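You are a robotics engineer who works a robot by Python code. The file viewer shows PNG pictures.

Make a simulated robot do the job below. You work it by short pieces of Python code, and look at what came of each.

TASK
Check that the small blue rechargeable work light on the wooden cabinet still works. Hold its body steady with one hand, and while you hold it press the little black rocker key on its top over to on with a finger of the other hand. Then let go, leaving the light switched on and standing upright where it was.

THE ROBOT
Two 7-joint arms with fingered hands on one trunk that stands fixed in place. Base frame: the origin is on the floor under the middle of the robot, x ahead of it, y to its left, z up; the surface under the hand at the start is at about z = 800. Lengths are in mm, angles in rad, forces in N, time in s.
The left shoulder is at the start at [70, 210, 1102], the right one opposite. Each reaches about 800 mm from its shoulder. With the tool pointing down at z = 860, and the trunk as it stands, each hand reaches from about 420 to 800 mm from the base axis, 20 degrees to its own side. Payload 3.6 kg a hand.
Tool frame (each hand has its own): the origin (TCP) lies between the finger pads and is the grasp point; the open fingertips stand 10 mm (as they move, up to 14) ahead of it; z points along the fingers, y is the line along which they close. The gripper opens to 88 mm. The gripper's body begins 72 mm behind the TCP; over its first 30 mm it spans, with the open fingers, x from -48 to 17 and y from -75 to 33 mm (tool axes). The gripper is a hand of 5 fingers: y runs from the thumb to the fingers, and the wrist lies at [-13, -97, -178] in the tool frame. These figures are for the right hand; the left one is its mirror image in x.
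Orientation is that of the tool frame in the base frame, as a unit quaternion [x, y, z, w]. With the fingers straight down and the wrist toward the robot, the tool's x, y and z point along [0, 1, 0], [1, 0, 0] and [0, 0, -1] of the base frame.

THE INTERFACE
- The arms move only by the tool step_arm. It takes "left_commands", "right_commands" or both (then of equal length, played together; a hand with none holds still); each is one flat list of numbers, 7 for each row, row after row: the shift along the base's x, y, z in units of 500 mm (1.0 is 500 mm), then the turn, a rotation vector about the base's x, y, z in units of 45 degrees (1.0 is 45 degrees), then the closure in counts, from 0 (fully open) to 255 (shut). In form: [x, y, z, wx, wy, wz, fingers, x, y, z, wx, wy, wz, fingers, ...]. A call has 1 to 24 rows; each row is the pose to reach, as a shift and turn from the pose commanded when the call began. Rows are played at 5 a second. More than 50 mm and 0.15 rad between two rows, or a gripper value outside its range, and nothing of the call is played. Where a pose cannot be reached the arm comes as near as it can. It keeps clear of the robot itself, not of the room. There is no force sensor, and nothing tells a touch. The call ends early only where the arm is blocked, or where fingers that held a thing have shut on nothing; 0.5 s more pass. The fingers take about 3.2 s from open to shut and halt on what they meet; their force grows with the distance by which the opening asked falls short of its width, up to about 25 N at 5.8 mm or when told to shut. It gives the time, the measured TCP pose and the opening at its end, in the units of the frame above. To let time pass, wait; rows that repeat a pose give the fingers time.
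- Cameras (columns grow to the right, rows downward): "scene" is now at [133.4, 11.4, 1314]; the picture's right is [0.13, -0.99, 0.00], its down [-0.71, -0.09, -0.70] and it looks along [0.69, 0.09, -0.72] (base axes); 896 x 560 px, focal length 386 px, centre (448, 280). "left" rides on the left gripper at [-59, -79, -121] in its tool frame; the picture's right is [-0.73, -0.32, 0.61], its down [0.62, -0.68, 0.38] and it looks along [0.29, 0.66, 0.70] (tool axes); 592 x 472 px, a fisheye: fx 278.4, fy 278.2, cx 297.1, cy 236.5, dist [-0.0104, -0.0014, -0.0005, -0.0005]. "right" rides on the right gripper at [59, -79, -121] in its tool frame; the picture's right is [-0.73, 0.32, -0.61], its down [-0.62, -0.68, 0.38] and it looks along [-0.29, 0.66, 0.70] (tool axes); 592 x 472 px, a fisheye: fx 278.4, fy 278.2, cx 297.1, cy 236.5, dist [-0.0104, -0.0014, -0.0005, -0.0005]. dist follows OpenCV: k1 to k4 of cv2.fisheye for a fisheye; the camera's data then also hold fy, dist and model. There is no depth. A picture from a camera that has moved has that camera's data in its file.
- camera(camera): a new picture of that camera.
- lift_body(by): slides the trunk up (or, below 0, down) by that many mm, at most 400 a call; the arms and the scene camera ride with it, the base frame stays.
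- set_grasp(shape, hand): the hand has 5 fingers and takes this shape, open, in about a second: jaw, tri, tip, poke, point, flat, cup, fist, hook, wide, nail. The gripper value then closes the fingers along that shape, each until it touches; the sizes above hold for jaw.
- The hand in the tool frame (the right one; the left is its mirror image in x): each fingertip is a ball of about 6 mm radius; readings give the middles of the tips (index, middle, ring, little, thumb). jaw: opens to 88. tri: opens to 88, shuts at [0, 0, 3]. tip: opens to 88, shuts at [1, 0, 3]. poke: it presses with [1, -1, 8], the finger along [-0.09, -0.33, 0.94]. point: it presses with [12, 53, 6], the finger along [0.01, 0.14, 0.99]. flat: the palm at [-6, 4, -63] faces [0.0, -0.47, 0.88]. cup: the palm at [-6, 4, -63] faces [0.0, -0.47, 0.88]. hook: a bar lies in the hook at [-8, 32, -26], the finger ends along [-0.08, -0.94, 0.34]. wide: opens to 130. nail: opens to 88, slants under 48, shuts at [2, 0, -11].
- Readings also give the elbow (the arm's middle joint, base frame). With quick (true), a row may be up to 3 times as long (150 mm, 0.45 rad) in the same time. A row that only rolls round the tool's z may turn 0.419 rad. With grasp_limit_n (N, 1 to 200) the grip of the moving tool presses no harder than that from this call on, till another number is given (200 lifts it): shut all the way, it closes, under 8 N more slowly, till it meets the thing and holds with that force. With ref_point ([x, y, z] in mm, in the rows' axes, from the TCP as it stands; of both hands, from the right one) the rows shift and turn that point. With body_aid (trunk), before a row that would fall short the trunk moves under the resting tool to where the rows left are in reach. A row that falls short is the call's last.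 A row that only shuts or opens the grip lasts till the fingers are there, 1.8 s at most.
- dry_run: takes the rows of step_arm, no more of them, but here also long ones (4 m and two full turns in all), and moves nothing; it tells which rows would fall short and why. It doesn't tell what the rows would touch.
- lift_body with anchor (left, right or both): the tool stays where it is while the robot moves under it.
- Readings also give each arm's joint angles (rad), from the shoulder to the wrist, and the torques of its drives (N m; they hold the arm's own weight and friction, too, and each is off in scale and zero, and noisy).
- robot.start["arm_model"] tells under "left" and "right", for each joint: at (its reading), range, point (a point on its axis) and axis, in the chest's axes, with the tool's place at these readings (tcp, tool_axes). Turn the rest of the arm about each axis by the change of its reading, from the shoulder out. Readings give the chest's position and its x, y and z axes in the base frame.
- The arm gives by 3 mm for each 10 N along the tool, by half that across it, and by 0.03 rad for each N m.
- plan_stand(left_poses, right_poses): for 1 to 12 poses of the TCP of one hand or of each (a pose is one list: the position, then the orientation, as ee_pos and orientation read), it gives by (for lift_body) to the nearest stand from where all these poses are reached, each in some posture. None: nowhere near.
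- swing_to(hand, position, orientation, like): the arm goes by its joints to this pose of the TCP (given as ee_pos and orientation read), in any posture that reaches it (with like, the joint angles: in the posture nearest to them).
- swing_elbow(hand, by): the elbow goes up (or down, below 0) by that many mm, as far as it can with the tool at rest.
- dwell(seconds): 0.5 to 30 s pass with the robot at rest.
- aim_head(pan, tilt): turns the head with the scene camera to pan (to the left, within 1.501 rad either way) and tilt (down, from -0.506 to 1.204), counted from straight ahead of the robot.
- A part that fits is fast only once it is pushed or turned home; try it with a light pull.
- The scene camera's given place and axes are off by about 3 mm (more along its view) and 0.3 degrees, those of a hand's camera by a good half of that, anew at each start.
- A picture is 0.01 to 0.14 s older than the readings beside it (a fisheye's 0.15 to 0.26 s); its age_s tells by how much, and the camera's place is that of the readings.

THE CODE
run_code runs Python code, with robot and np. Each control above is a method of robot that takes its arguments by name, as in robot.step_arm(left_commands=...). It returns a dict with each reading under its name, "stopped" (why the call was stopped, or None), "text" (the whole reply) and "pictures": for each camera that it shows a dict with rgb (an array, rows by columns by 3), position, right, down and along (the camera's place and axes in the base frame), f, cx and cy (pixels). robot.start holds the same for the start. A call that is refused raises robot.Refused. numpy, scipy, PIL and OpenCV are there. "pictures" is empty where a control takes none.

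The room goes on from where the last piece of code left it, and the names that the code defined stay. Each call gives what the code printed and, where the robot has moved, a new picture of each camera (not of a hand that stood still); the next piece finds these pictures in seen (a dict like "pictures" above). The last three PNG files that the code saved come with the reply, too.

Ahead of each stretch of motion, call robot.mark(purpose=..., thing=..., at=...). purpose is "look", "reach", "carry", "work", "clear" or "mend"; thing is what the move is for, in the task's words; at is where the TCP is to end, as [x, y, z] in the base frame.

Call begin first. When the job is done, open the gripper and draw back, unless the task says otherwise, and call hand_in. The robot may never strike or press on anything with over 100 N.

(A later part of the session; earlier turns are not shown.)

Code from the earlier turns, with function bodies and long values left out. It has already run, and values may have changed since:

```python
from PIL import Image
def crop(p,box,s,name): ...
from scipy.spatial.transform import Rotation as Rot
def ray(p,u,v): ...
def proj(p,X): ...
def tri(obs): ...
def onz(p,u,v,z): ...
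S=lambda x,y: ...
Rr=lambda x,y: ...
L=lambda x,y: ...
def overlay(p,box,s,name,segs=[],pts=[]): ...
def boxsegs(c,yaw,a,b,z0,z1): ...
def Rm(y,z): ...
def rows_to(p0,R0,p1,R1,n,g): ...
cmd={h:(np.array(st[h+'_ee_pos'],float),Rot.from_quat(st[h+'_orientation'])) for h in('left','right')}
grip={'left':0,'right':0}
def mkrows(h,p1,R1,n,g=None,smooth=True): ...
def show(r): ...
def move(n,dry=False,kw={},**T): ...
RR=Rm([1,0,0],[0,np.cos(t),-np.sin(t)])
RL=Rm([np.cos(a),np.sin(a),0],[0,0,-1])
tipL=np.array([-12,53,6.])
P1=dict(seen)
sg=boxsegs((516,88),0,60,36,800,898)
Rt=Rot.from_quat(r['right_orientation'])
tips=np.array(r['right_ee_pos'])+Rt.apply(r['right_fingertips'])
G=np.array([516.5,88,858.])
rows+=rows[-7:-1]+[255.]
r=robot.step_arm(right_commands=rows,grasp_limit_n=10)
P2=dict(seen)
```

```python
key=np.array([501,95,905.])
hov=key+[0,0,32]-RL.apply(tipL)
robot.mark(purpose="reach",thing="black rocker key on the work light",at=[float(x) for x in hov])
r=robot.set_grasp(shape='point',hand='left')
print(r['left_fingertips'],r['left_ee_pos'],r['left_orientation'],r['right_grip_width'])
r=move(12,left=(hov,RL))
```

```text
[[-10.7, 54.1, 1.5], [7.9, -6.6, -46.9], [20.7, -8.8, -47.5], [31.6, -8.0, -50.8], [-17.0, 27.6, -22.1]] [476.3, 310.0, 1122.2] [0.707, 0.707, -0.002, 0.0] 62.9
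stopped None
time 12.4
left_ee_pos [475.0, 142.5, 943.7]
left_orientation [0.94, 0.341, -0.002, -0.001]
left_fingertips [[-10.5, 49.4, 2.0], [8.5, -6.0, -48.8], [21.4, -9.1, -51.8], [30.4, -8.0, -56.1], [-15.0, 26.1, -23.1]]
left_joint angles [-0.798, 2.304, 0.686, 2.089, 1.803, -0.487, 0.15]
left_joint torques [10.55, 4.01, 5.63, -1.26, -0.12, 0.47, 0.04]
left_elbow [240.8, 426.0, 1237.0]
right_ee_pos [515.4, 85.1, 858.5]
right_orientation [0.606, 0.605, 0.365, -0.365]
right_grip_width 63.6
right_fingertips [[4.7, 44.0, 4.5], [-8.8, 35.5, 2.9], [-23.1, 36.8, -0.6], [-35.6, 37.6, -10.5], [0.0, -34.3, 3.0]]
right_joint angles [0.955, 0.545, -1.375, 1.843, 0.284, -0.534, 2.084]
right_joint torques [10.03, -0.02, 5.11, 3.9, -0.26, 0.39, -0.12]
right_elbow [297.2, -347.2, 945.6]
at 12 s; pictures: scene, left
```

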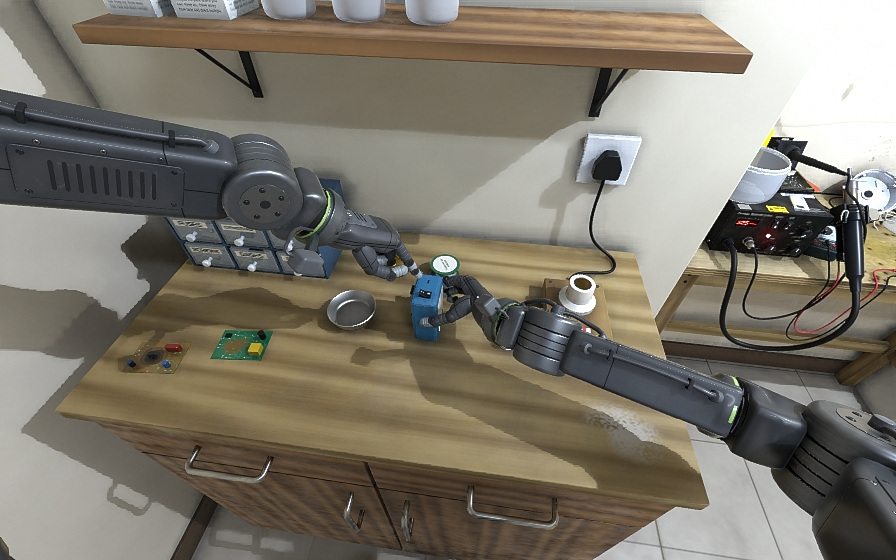

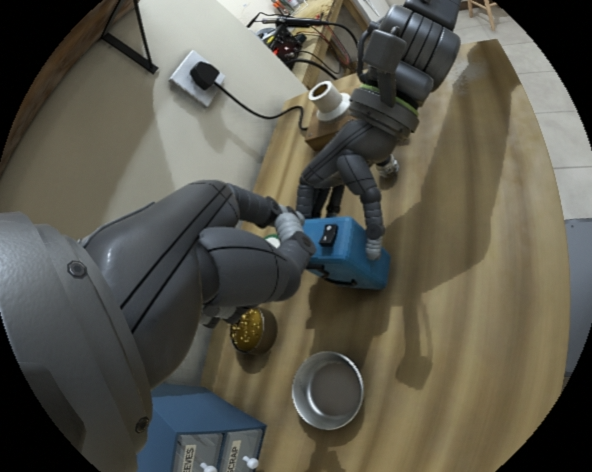

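```python
P3={}
for c in('scene','left','right'):
    rr=robot.camera(camera=c);P3[c]=rr['pictures'][c]
print(rr['text'])
def tipsof(r,h):
    return np.array(r[h+'_ee_pos'])+Rot.from_quat(r[h+'_orientation']).apply(r[h+'_fingertips'])
tl=tipsof(r,'left');print(tl)
pp=np.array(r['left_ee_pos'])+Rot.from_quat(r['left_orientation']).apply(tipL);print(pp)
overlay(P3['right'],(130,130,290,290),6,'a.png',[],[tl[0],pp])
overlay(P3['scene'],(390,245,460,315),14,'b.png',[],[tl[0],pp])
overlay(P3['left'],(265,190,355,260),11,'c.png',[],[tl[0],pp])
```

```text
taken
[[498.6061435   97.85885411 941.57207082]
 [477.89282938 152.52910852 992.49281218]
 [485.81809966 163.17745623 995.463129  ]
 [493.4490978  168.10150057 999.73181203]
 [480.32556091 112.84133511 966.76126618]]
[499.74540498  94.13650856 937.56504862]
at 12 s; pictures: a.png, b.png, c.png
```

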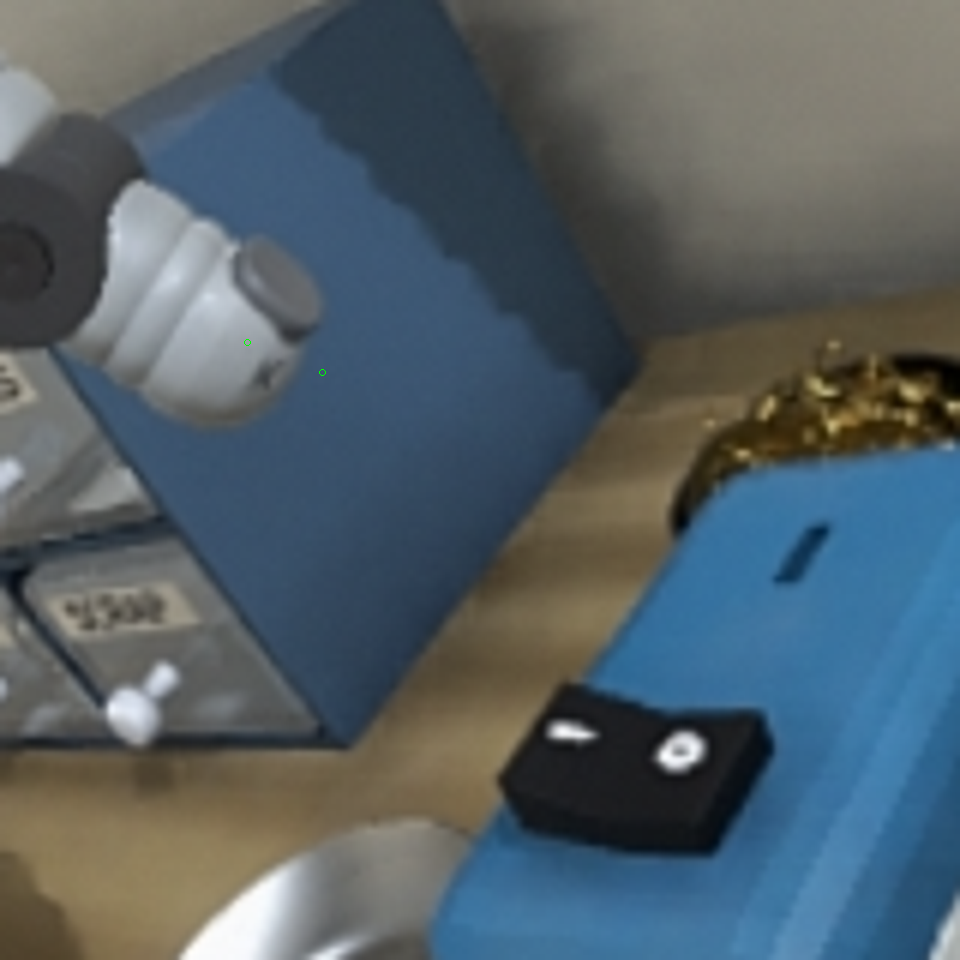

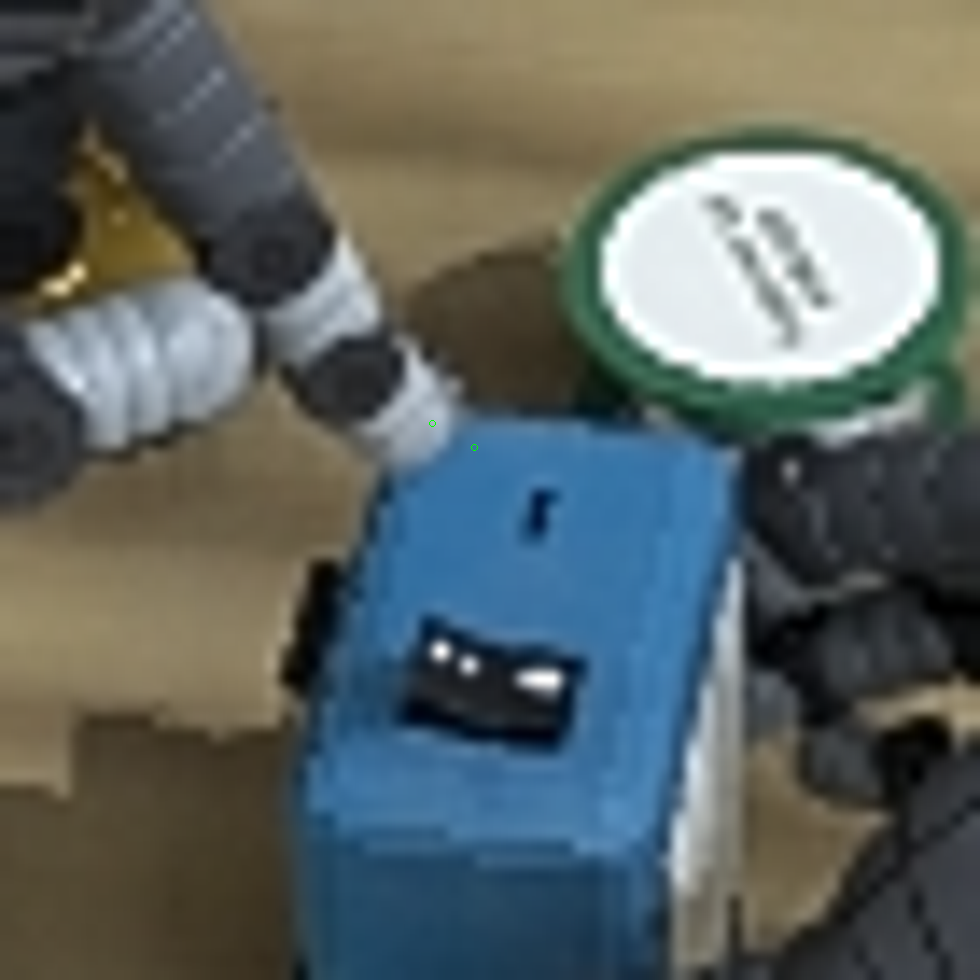

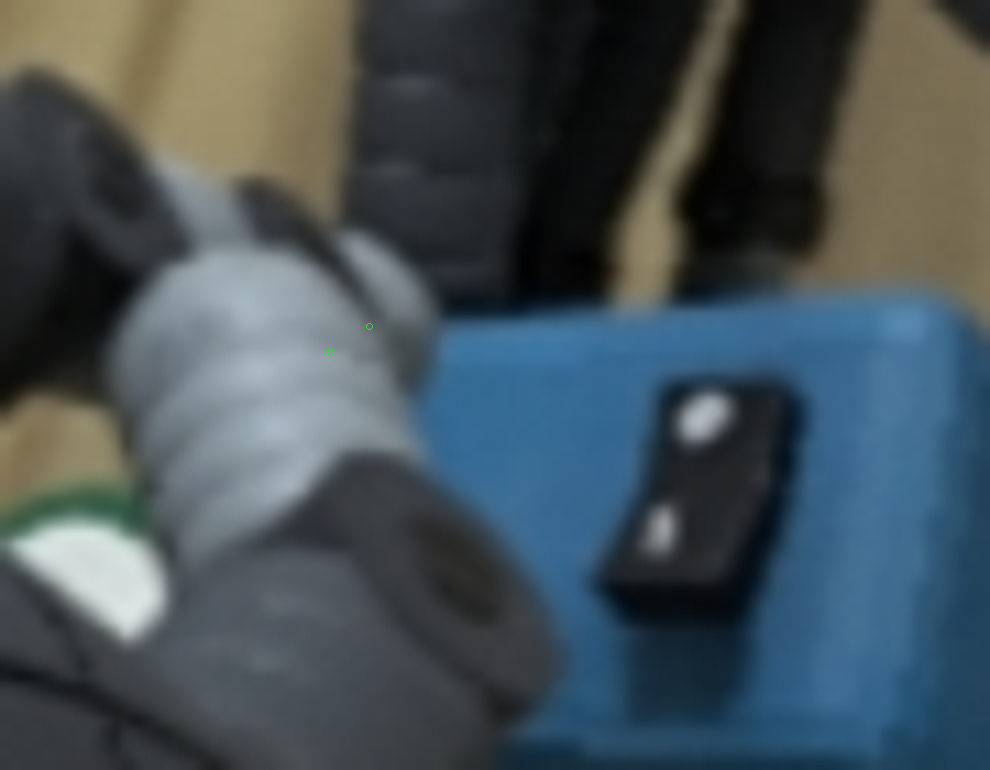

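```python
R3=lambda x,y:(P3['right'],130+x/6-.5,130+y/6-.5)
S3=lambda x,y:(P3['scene'],390+x/14-.5,245+y/14-.5)
L3=lambda x,y:(P3['left'],265+x/11-.5,190+y/11-.5)
F={'ball':[R3(222,338),L3(338,328),S3(408,418)],
'I':[R3(571,734),L3(659,532),S3(453,657)],
'O':[R3(680,751),L3(705,417),S3(540,679)],
'Ifar':[R3(565,683),L3(595,578),S3(428,618)],
'Inear':[R3(498,781),L3(722,582),S3(402,700)],
'Ofar':[R3(763,711),L3(668,383),S3(584,655)],
'Onear':[R3(703,817),L3(783,382),S3(562,730)]}
for k,o in F.items(): print(k,tri(o[:2]),tri(o),tri([o[0],o[2]]))
```

```text
ball (array([496.8,  97.2, 943.3]), [0.1, 0.1]) (array([496.8,  98.4, 943.5]), [0.8, 1.1, 1.5]) (array([498.6, 100.2, 942.3]), [0.2, 0.2])
I (array([499.9,  94. , 904.3]), [0.1, 0.1]) (array([500.1,  95.7, 904.8]), [1.4, 1.6, 2.5]) (array([504. ,  98.9, 901. ]), [0.5, 0.5])
O (array([499.5,  84.4, 902.5]), [0.3, 0.3]) (array([499.8,  86.3, 903. ]), [1.6, 1.8, 2.9]) (array([504.8,  90. , 898.1]), [0.5, 0.5])
Ifar (array([504.5,  97.4, 904.8]), [0.3, 0.3]) (array([504.8,  99.1, 905.2]), [1.3, 1.7, 2.6]) (array([508.9, 102.4, 901.6]), [0.3, 0.3])
Inear (array([494.3,  97.9, 904.5]), [0.5, 0.5]) (array([494.4,  99.7, 904.7]), [1.5, 1.8, 2.6]) (array([498.2, 103.1, 901.1]), [0.0, 0.0])
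Ofar (array([504.7,  80.6, 900.9]), [0.4, 0.4]) (array([504.9,  82.5, 901.5]), [1.7, 1.8, 3.0]) (array([511. ,  86.5, 895.9]), [0.3, 0.3])
Onear (array([495. ,  81.1, 900.4]), [0.4, 0.4]) (array([495.1,  83.1, 901. ]), [1.8, 1.8, 3.0]) (array([500.5,  87.1, 895.4]), [0.5, 0.5])
at 12 s; pictures: none, as the robot has not moved
```

```python
d=np.array([2.9,-2.9,-37.3])
tgt=cmd['left'][0]+d
robot.mark(purpose="work",thing="black rocker key on the work light",at=[float(x) for x in tgt])
rows=[]
for f,z in zip([.3,.7,1,1,1,1,1,1],[-5,-13,-21,-27,-31,-33.5,-35.6,-37.3]):
    rows+=[d[0]*f/500,d[1]*f/500,z/500,0,0,0,0]
r=robot.step_arm(left_commands=[float(x) for x in rows]);cmd['left']=(tgt,RL);show(r)
P4={c:robot.camera(camera=c)['pictures'][c] for c in('scene','left','right')}
crop(P4['right'],(170,180,350,340),6,'a.png')
crop(P4['scene'],(390,255,480,350),10,'b.png')
crop(P4['left'],(255,170,365,270),9,'c.png')
```

```text
stopped None
time 14.6
left_ee_pos [477.6, 140.6, 905.9]
left_orientation [0.94, 0.341, -0.001, 0.001]
left_fingertips [[-11.3, 52.2, 0.0], [8.5, -6.0, -48.8], [21.4, -9.1, -51.8], [30.4, -8.0, -56.1], [-15.0, 26.1, -23.1]]
left_joint angles [-0.862, 2.346, 0.625, 2.082, 1.676, -0.38, 0.239]
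left_joint torques [9.87, 3.6, 5.16, -1.39, -0.16, 0.49, 0.03]
left_elbow [258.1, 413.2, 1235.6]
right_ee_pos [515.2, 85.2, 858.6]
right_orientation [0.606, 0.605, 0.365, -0.365]
right_grip_width 63.4
right_fingertips [[4.0, 44.4, 3.0], [-8.9, 36.9, 2.9], [-22.3, 37.1, 1.4], [-35.6, 37.6, -10.5], [-0.1, -32.8, 3.0]]
right_joint angles [0.955, 0.545, -1.377, 1.843, 0.284, -0.534, 2.084]
right_joint torques [9.89, 0.33, 5.24, 4.1, -0.29, 0.16, -0.04]
right_elbow [297.2, -347.2, 945.6]
at 15 s; pictures: scene, left, a.png, b.png, c.png
```

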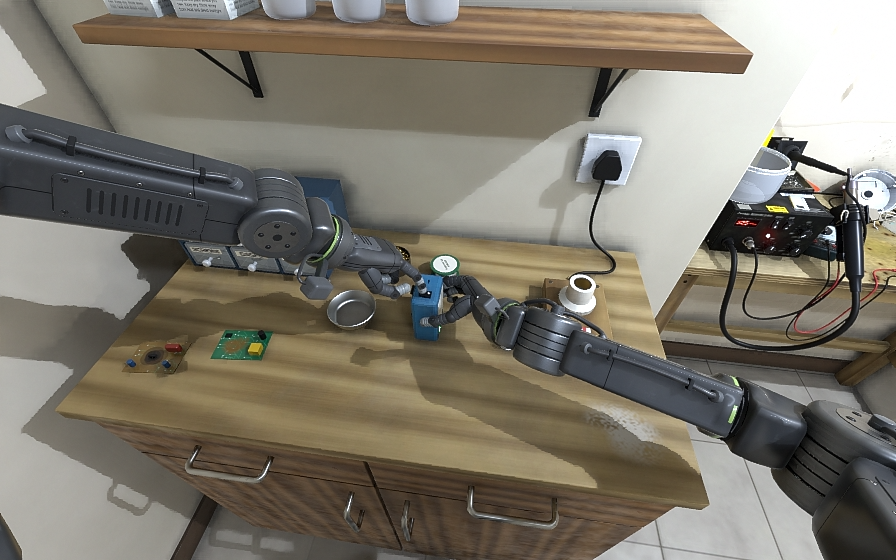

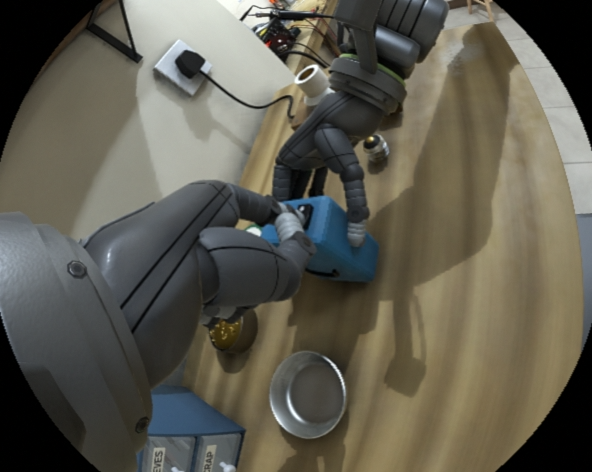

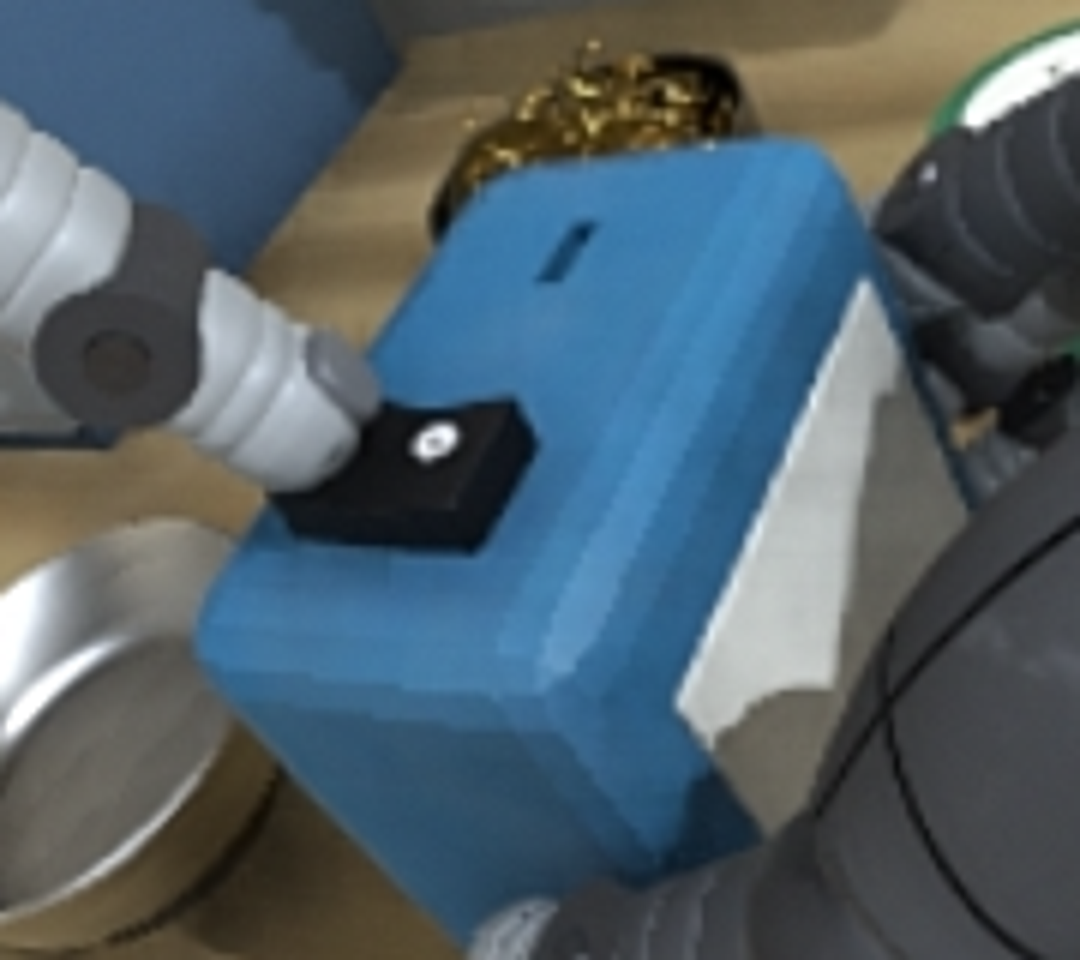

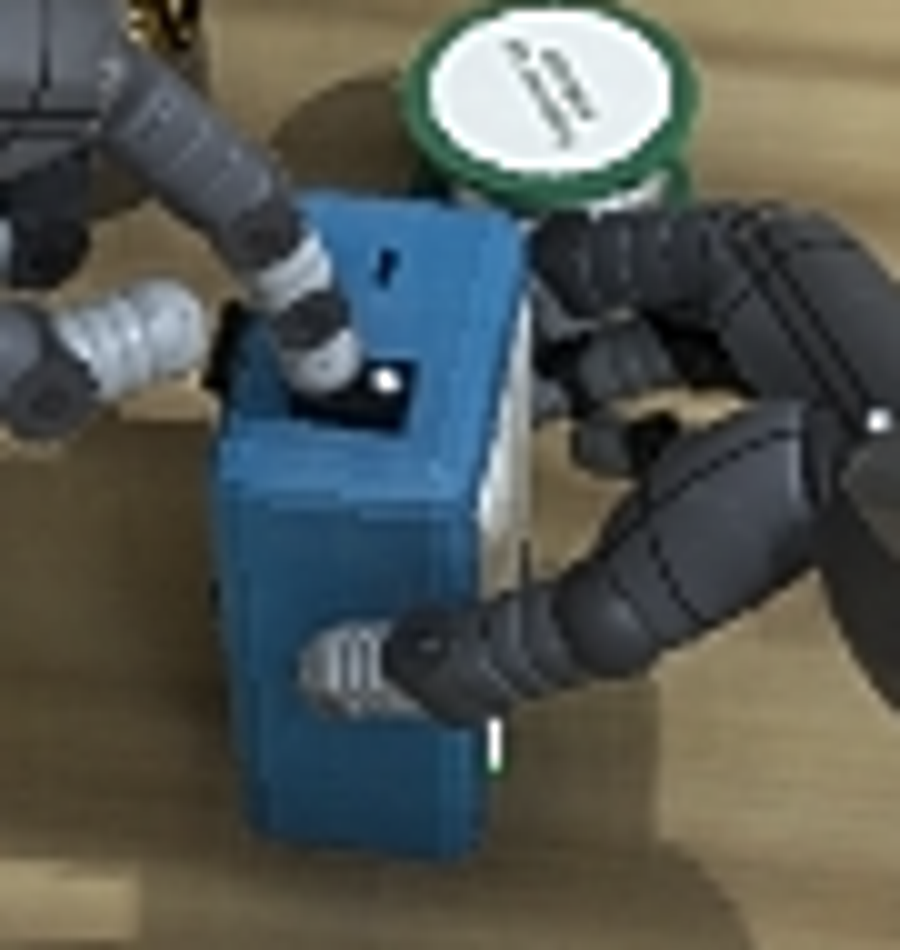

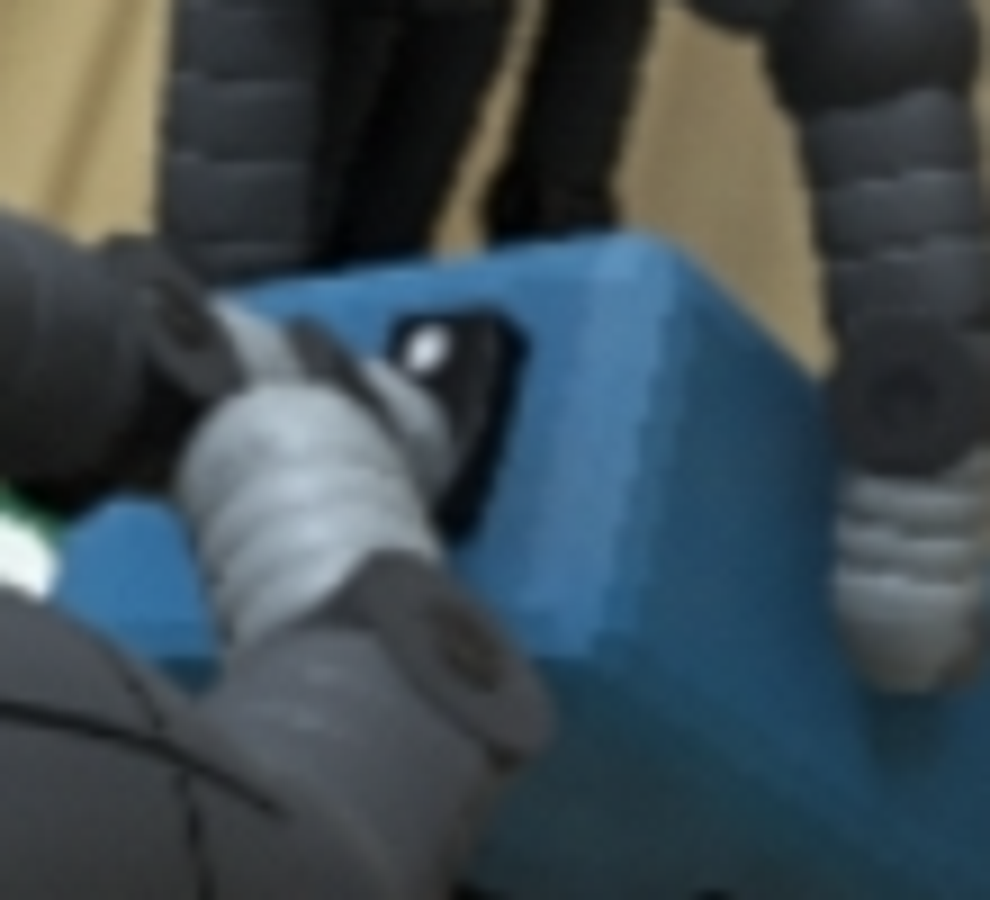

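```python
tgt=cmd['left'][0]+[0,0,-2.5]
robot.mark(purpose="work",thing="black rocker key on the work light",at=[float(x) for x in tgt])
r=move(2,left=(tgt,RL))
P5={c:robot.camera(camera=c)['pictures'][c] for c in('scene','left','right')}
crop(P5['right'],(170,180,350,340),6,'a.png')
crop(P5['scene'],(390,255,480,350),10,'b.png')
```

```text
stopped None
time 15.4
left_ee_pos [478.1, 140.7, 905.2]
left_orientation [0.94, 0.341, -0.001, 0.001]
left_fingertips [[-11.9, 52.7, -0.1], [8.5, -6.0, -48.8], [21.4, -9.1, -51.8], [30.4, -8.0, -56.1], [-15.0, 26.1, -23.1]]
left_joint angles [-0.867, 2.349, 0.623, 2.08, 1.667, -0.374, 0.244]
left_joint torques [8.91, 2.99, 4.07, -0.8, -0.21, 0.05, -0.06]
left_elbow [260.4, 414.9, 1231.7]
right_ee_pos [515.1, 85.2, 858.6]
right_orientation [0.606, 0.605, 0.365, -0.365]
right_grip_width 62.1
right_fingertips [[4.2, 46.4, 3.6], [-8.9, 36.9, 2.9], [-22.0, 37.6, 1.4], [-35.6, 37.6, -10.5], [-0.8, -33.3, 1.9]]
right_joint angles [0.955, 0.545, -1.375, 1.843, 0.283, -0.534, 2.084]
right_joint torques [10.06, 0.62, 4.86, 3.96, -0.23, 0.46, -0.11]
right_elbow [297.2, -347.2, 945.6]
at 15 s; pictures: scene, a.png, b.png
```

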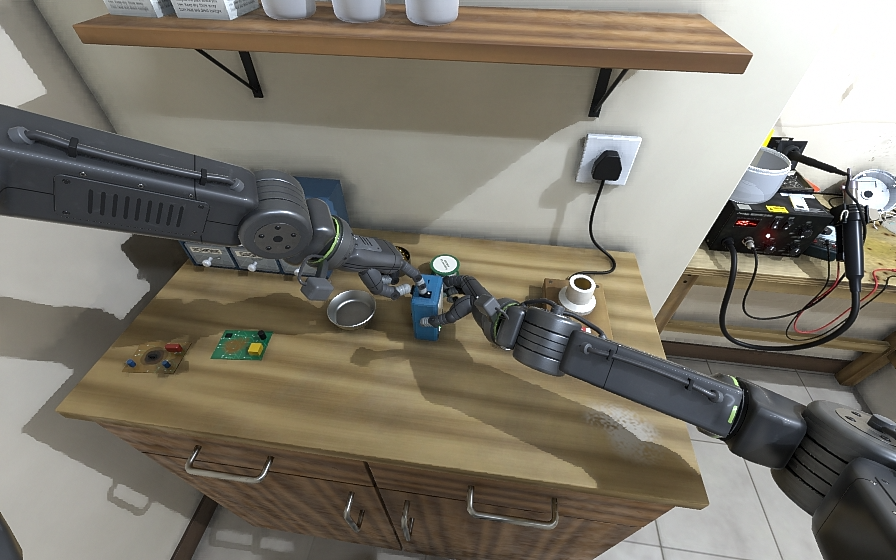

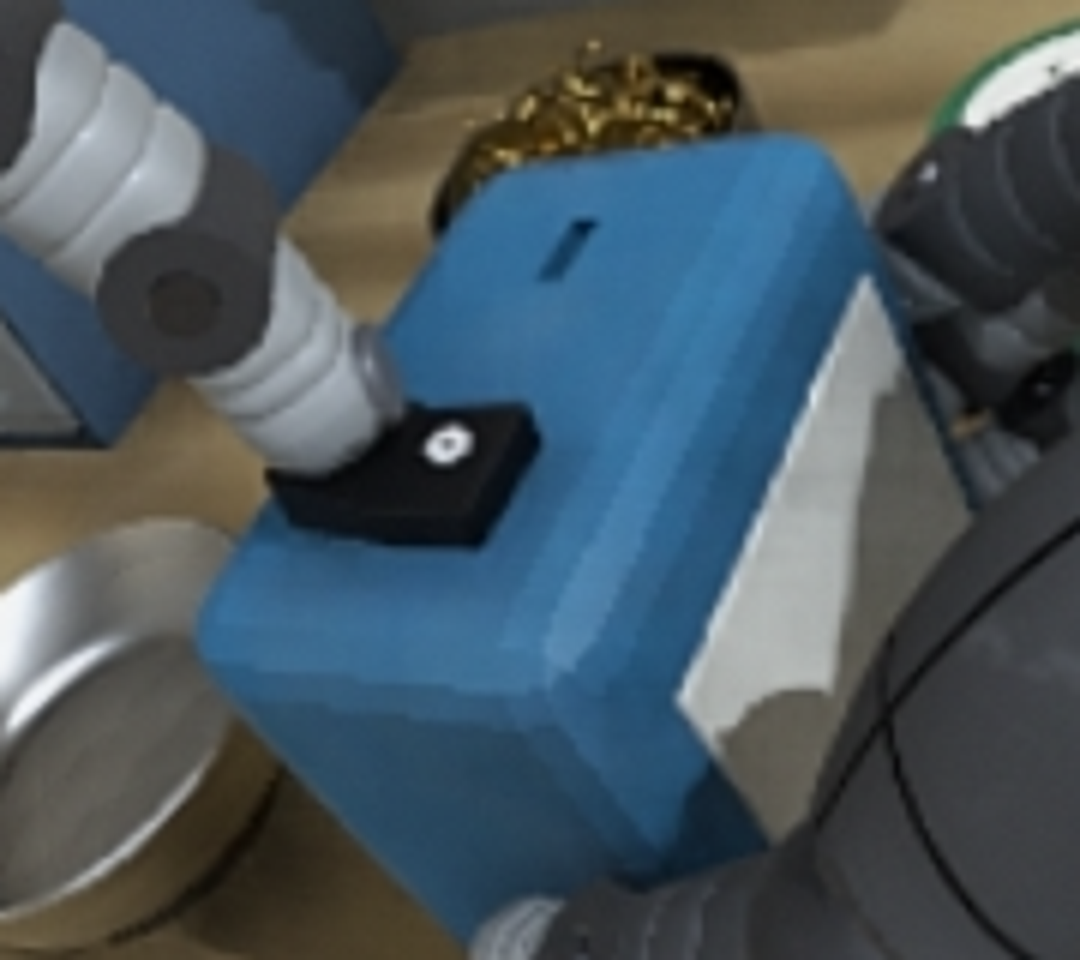

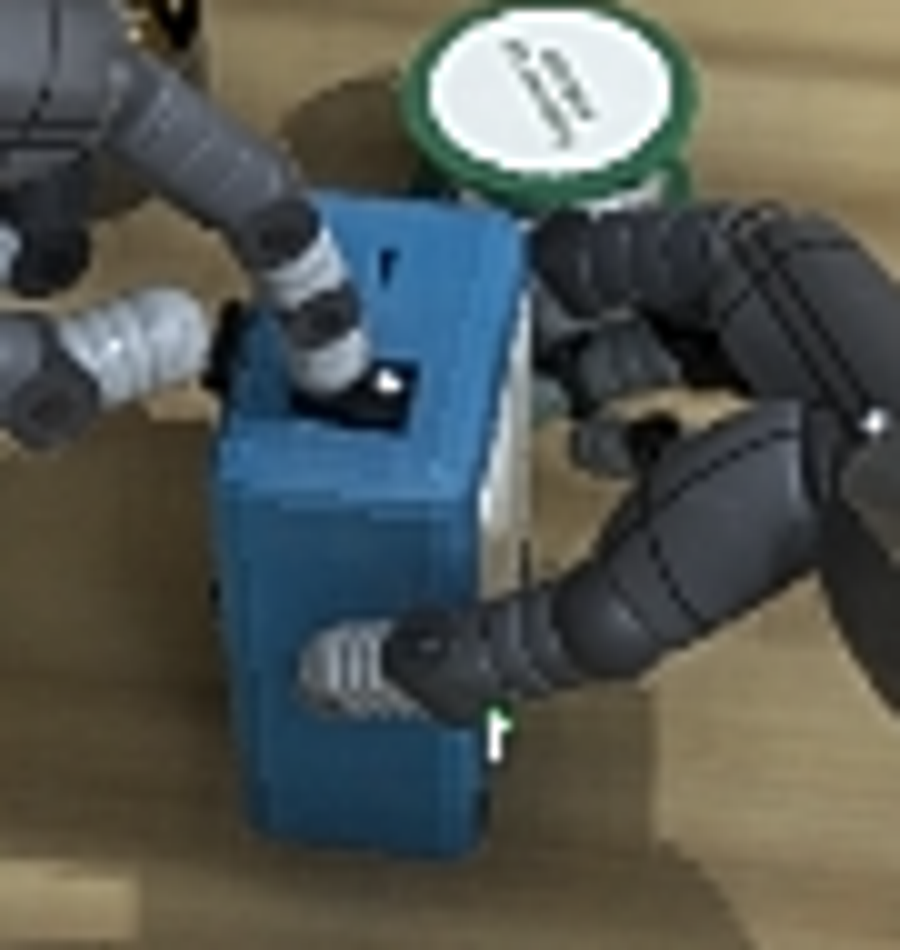

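```python
r5=r
crop(P5['left'],(255,170,365,270),9,'c.png')
im=Image.new('RGB',(1500,700))
for i,Q in enumerate((P3,P4,P5)):
    a=Q['right']['rgb'][205:289,205:265].astype(float)/255
    im.paste(Image.fromarray((a**0.55*255).astype('uint8')).resize((500,700),Image.BICUBIC),(i*500,0))
im.save('a.png')
crop(P5['right'],(0,60,360,400),3,'b.png')
am=robot.start['arm_model']['left']
def fk(q):
    pts=[np.array(p,float) for p in am['point']];ax=[np.array(a,float) for a in am['axis']];tcp=np.array(am['tcp'],float);T=np.array(am['tool_axes'],float)
    for i in range(7):
        R=Rot.from_rotvec(ax[i]*(q[i]-am['at'][i]))
        for j in range(i+1,7): pts[j]=pts[i]+R.apply(pts[j]-pts[i]);ax[j]=R.apply(ax[j])
        tcp=pts[i]+R.apply(tcp-pts[i]);T=R.apply(T)
    return pts,ax,tcp,T
pts,ax,tcp,T=fk(r['left_joint angles']);tp=tcp+tipL@T
J=np.array([np.cross(a,tp-p)/1000 for a,p in zip(ax,pts)]);print(J.round(3))
dt=np.array([8.91, 2.99, 4.07, -0.8, -0.21, 0.05, -0.06])-[9.87, 3.6, 5.16, -1.39, -0.16, 0.49, 0.03]
print(np.linalg.lstsq(J,dt,rcond=None)[0])
```

```text
[[ 0.2   -0.     0.431]
 [-0.09  -0.198 -0.077]
 [ 0.089 -0.303  0.369]
 [-0.454 -0.219 -0.118]
 [-0.06  -0.046  0.007]
 [ 0.068 -0.171  0.151]
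 [ 0.02  -0.009  0.015]]
[-2.21217589  2.4399472  -0.6867813 ]
at 15 s; pictures: c.png, a.png, b.png
```

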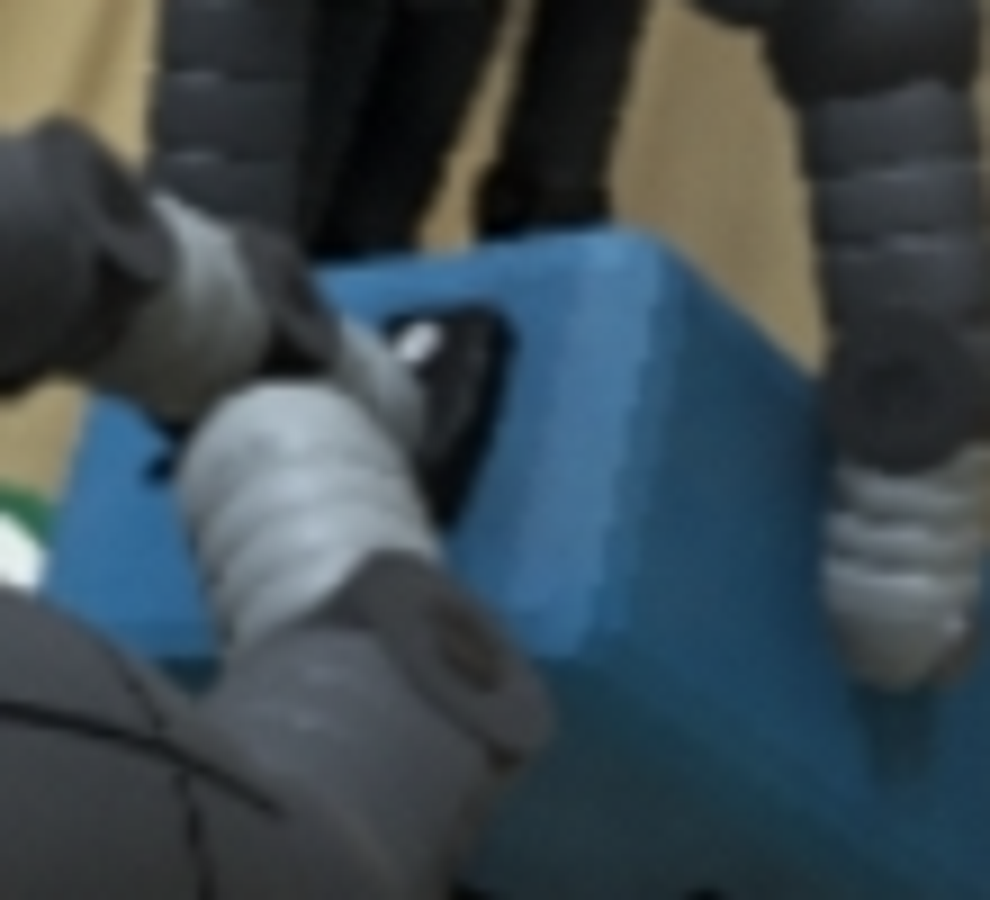

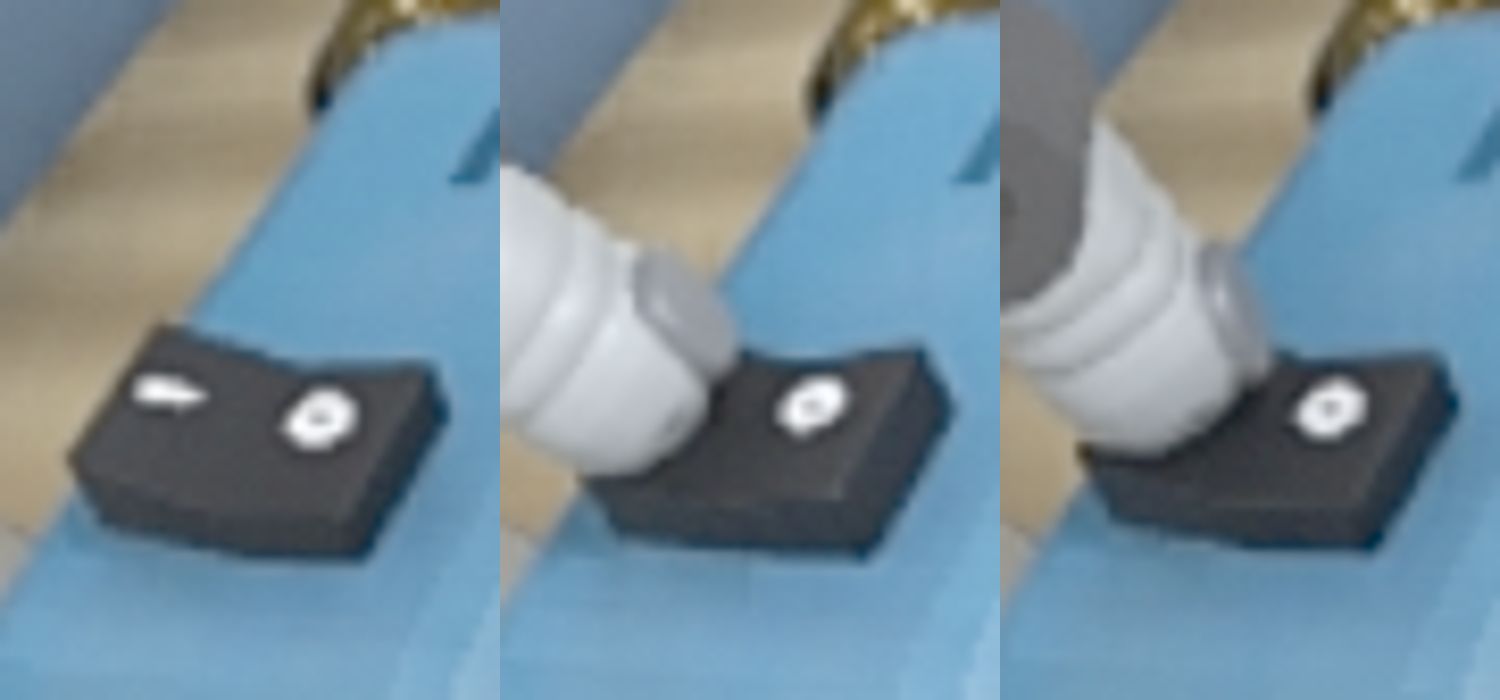

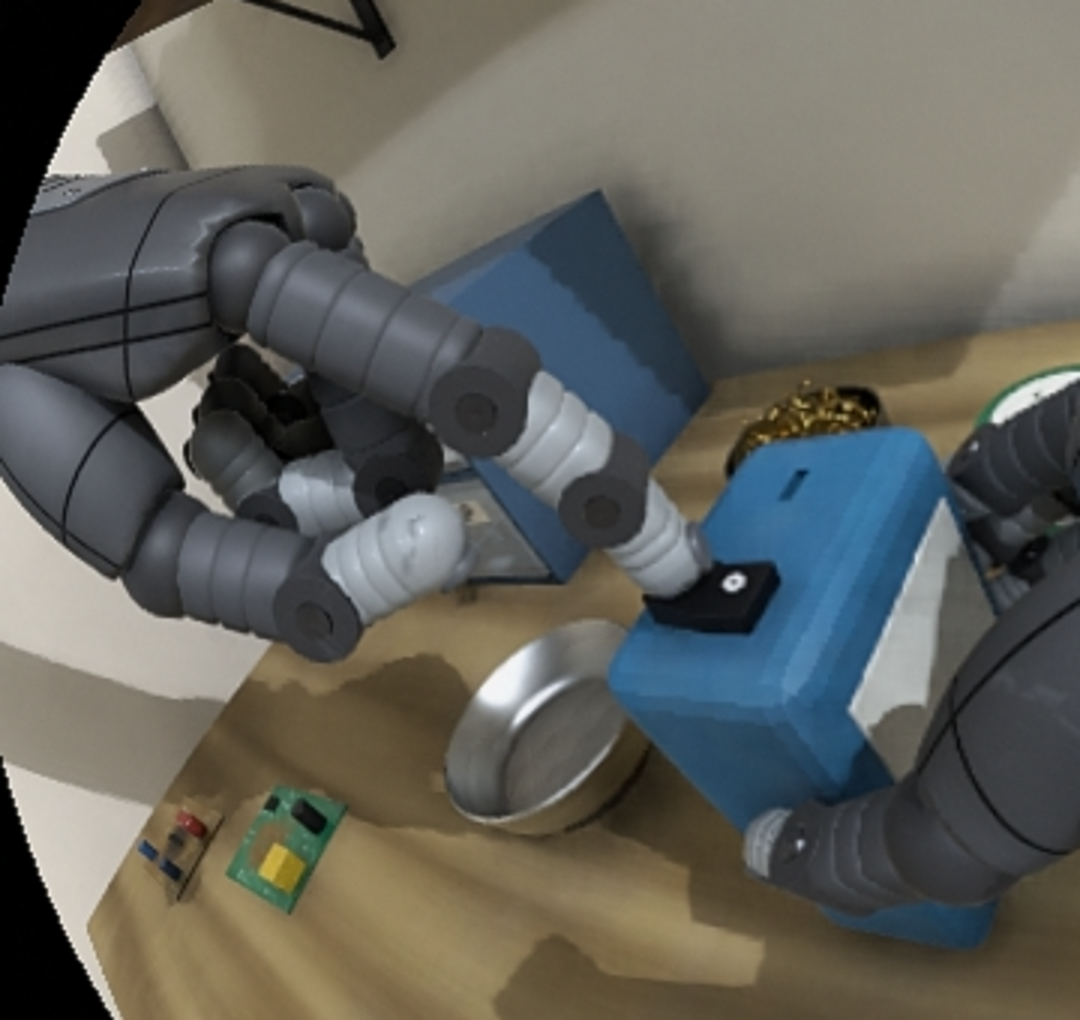

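```python
im=Image.new('RGB',(1680,1000))
for i,Q in enumerate((P3,P4,P5)):
    a=Q['scene']['rgb'][220:310,360:440].astype(float)/255
    im.paste(Image.fromarray((a**0.7*255).astype('uint8')).resize((560,630),Image.BICUBIC),(i*560,0))
im.crop((0,0,1680,630)).save('a.png')
im=Image.new('RGB',(1620,780))
for i,Q in enumerate((P3,P4,P5)):
    x0=[20,70,70][i]
    a=Q['right']['rgb'][30:290,x0:x0+180].astype(float)/255
    im.paste(Image.fromarray((a**0.7*255).astype('uint8')).resize((540,780),Image.BICUBIC),(i*540,0))
im.save('b.png')
R4=lambda Q,x,y:(Q['right'],170+x/6-.5,180+y/6-.5)
L4=lambda Q,x,y:(Q['left'],255+x/9-.5,170+y/9-.5)
print('ball4',tri([R4(P4,290,405),L4(P4,368,440)]),'O',tri([R4(P4,435,441),L4(P4,428,349)]))
print('ball5',tri([R4(P5,314,387),L4(P5,338,408)]),'O',tri([R4(P5,449,443),L4(P5,418,346)]))
print(proj(P3['scene'],[[499.9,94,904.3],[499.5,84.4,902.5]]),S3(453,657)[1:],S3(540,679)[1:])
```

```text
ball4 (array([499. ,  95.5, 907.7]), [0.3, 0.3]) O (array([500.1,  85.2, 902.7]), [0.3, 0.3])
ball5 (array([500.3,  93.5, 908.3]), [0.1, 0.1]) O (array([500.6,  84.9, 901.7]), [0.4, 0.4])
[[424.53427821 292.70094131]
 [431.12137736 294.40042109]] (421.85714285714283, 291.42857142857144) (428.07142857142856, 293.0)
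at 15 s; pictures: a.png, b.png
```

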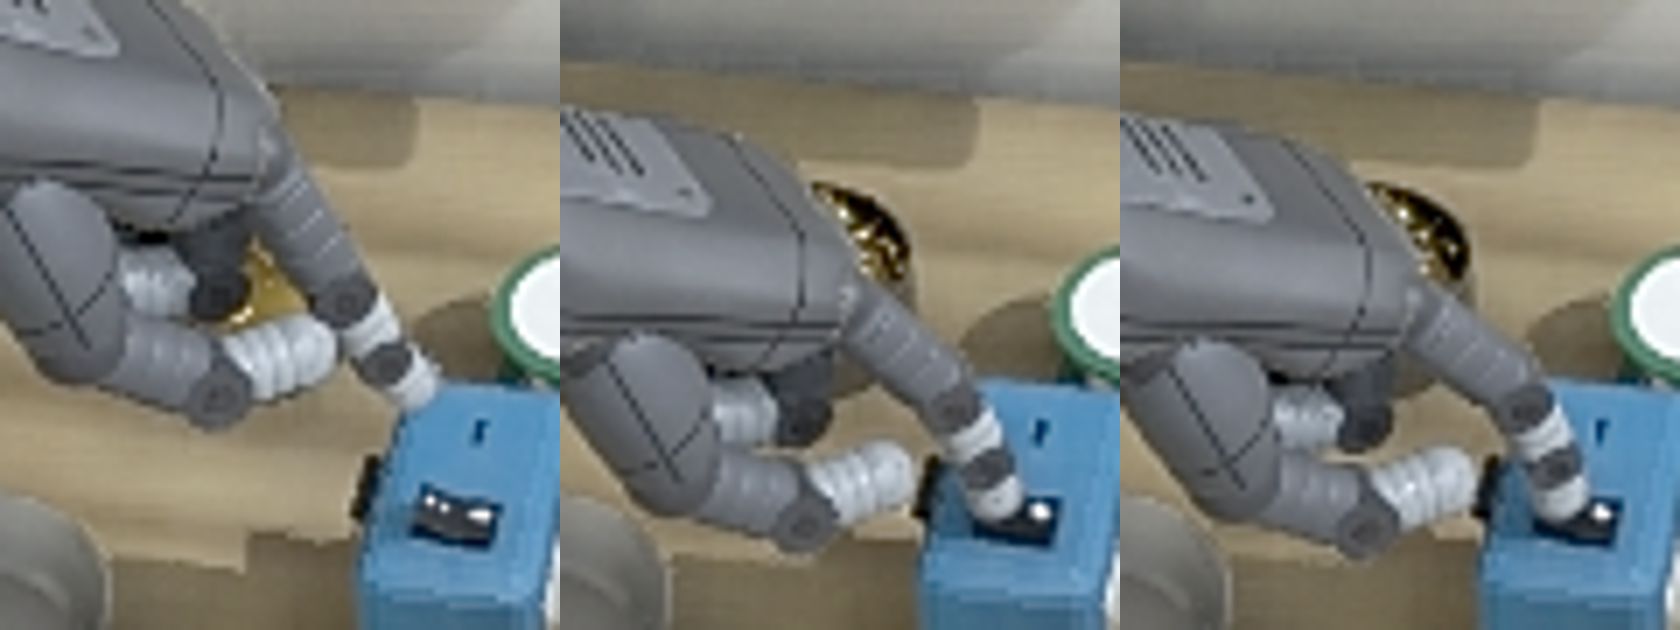

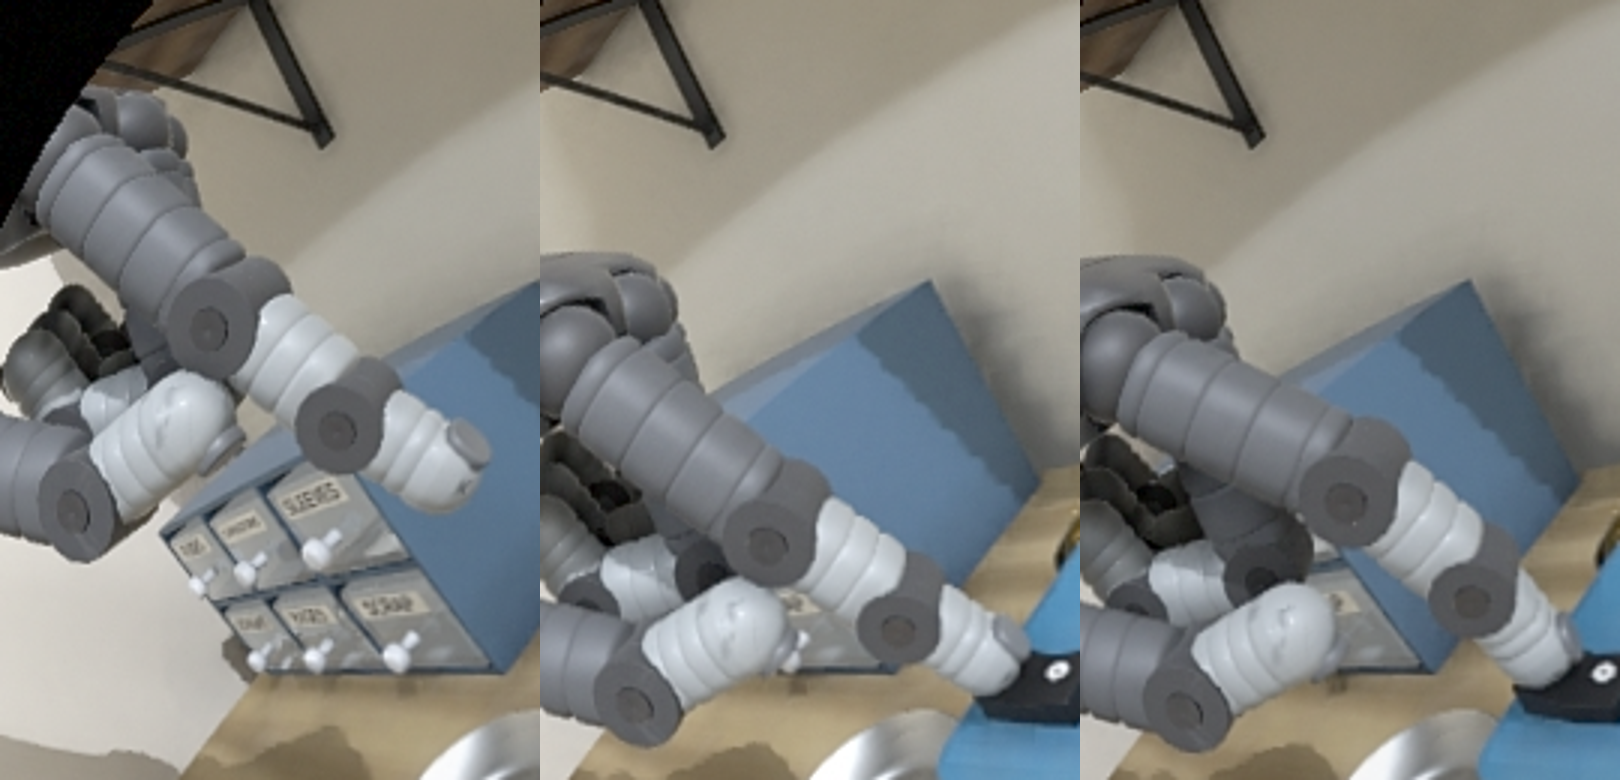

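```python
def onplane(p,u,v,tcp,xt):
    o,d=ray(p,u,v);o=RL.inv().apply(o-np.array(tcp));d=RL.inv().apply(d)
    return (o+d*(xt-o[0])/d[0]).round(1)
for nm,Q,tcp,x0,off,pts_ in (('P3',P3,[475,142.5,943.7],20,0,[(207,328),(338,430),(440,465)]),('P4',P4,[477.6,140.6,905.9],70,540,[(768,543),(898,632),(985,652),(570,345)]),('P5',P5,[478.1,140.7,905.2],70,1080,[(1346,501),(1470,600),(1537,643),(1115,355)])):
    print(nm,[list(onplane(Q['right'],x0+(x-off)/3-.5,30+y/3-.5,tcp,xt)) for (x,y),xt in zip(pts_,(-20.5,-19.5,-12.5,-12))])
for nm,Q,tcp,off,pts_ in (('P3',P3,[475,142.5,943.7],0,[(345,300),(384,365),(414,384),(270,170)]),('P4',P4,[477.6,140.6,905.9],560,[(955,410),(985,467),(998,497),(850,300)]),('P5',P5,[478.1,140.7,905.2],1120,[(1527,410),(1555,465),(1562,497),(1415,305)])):
    print(nm,[list(onplane(Q['scene'],360+(x-off)/7-.5+2,220+y/7-.5+.5,tcp,xt)) for (x,y),xt in zip(pts_,(-20.5,-19.5,-12.5,-12))])
P6={c:robot.camera(camera=c)['pictures'][c] for c in('scene','left','right')}
crop(P6['right'],(0,60,360,400),3,'b.png');print({c:P6[c]['age_s'] for c in P6})
```

```text
P3 [[np.float64(-20.5), np.float64(35.6), np.float64(-32.0)], [np.float64(-19.5), np.float64(42.5), np.float64(-12.2)], [np.float64(-12.5), np.float64(48.8), np.float64(-0.0)]]
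P4 [[np.float64(-20.5), np.float64(35.1), np.float64(-35.4)], [np.float64(-19.5), np.float64(42.0), np.float64(-15.2)], [np.float64(-12.5), np.float64(48.5), np.float64(-2.1)], [np.float64(-12.0), np.float64(23.6), np.float64(-71.1)]]
P5 [[np.float64(-20.5), np.float64(42.0), np.float64(-37.8)], [np.float64(-19.5), np.float64(47.7), np.float64(-17.4)], [np.float64(-12.5), np.float64(50.4), np.float64(-2.9)], [np.float64(-12.0), np.float64(22.9), np.float64(-70.4)]]
P3 [[np.float64(-20.5), np.float64(32.1), np.float64(-36.7)], [np.float64(-19.5), np.float64(39.2), np.float64(-15.6)], [np.float64(-12.5), np.float64(48.7), np.float64(0.4)], [np.float64(-12.0), np.float64(24.1), np.float64(-64.9)]]
P4 [[np.float64(-20.5), np.float64(37.3), np.float64(-40.9)], [np.float64(-19.5), np.float64(43.4), np.float64(-20.7)], [np.float64(-12.5), np.float64(49.4), np.float64(-2.0)], [np.float64(-12.0), np.float64(22.0), np.float64(-70.6)]]
P5 [[np.float64(-20.5), np.float64(40.0), np.float64(-39.6)], [np.float64(-19.5), np.float64(45.7), np.float64(-20.1)], [np.float64(-12.5), np.float64(50.4), np.float64(-1.6)], [np.float64(-12.0), np.float64(23.0), np.float64(-69.1)]]
{'scene': 0.019, 'left': 0.235, 'right': 0.199}
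at 15 s; pictures: b.png
```

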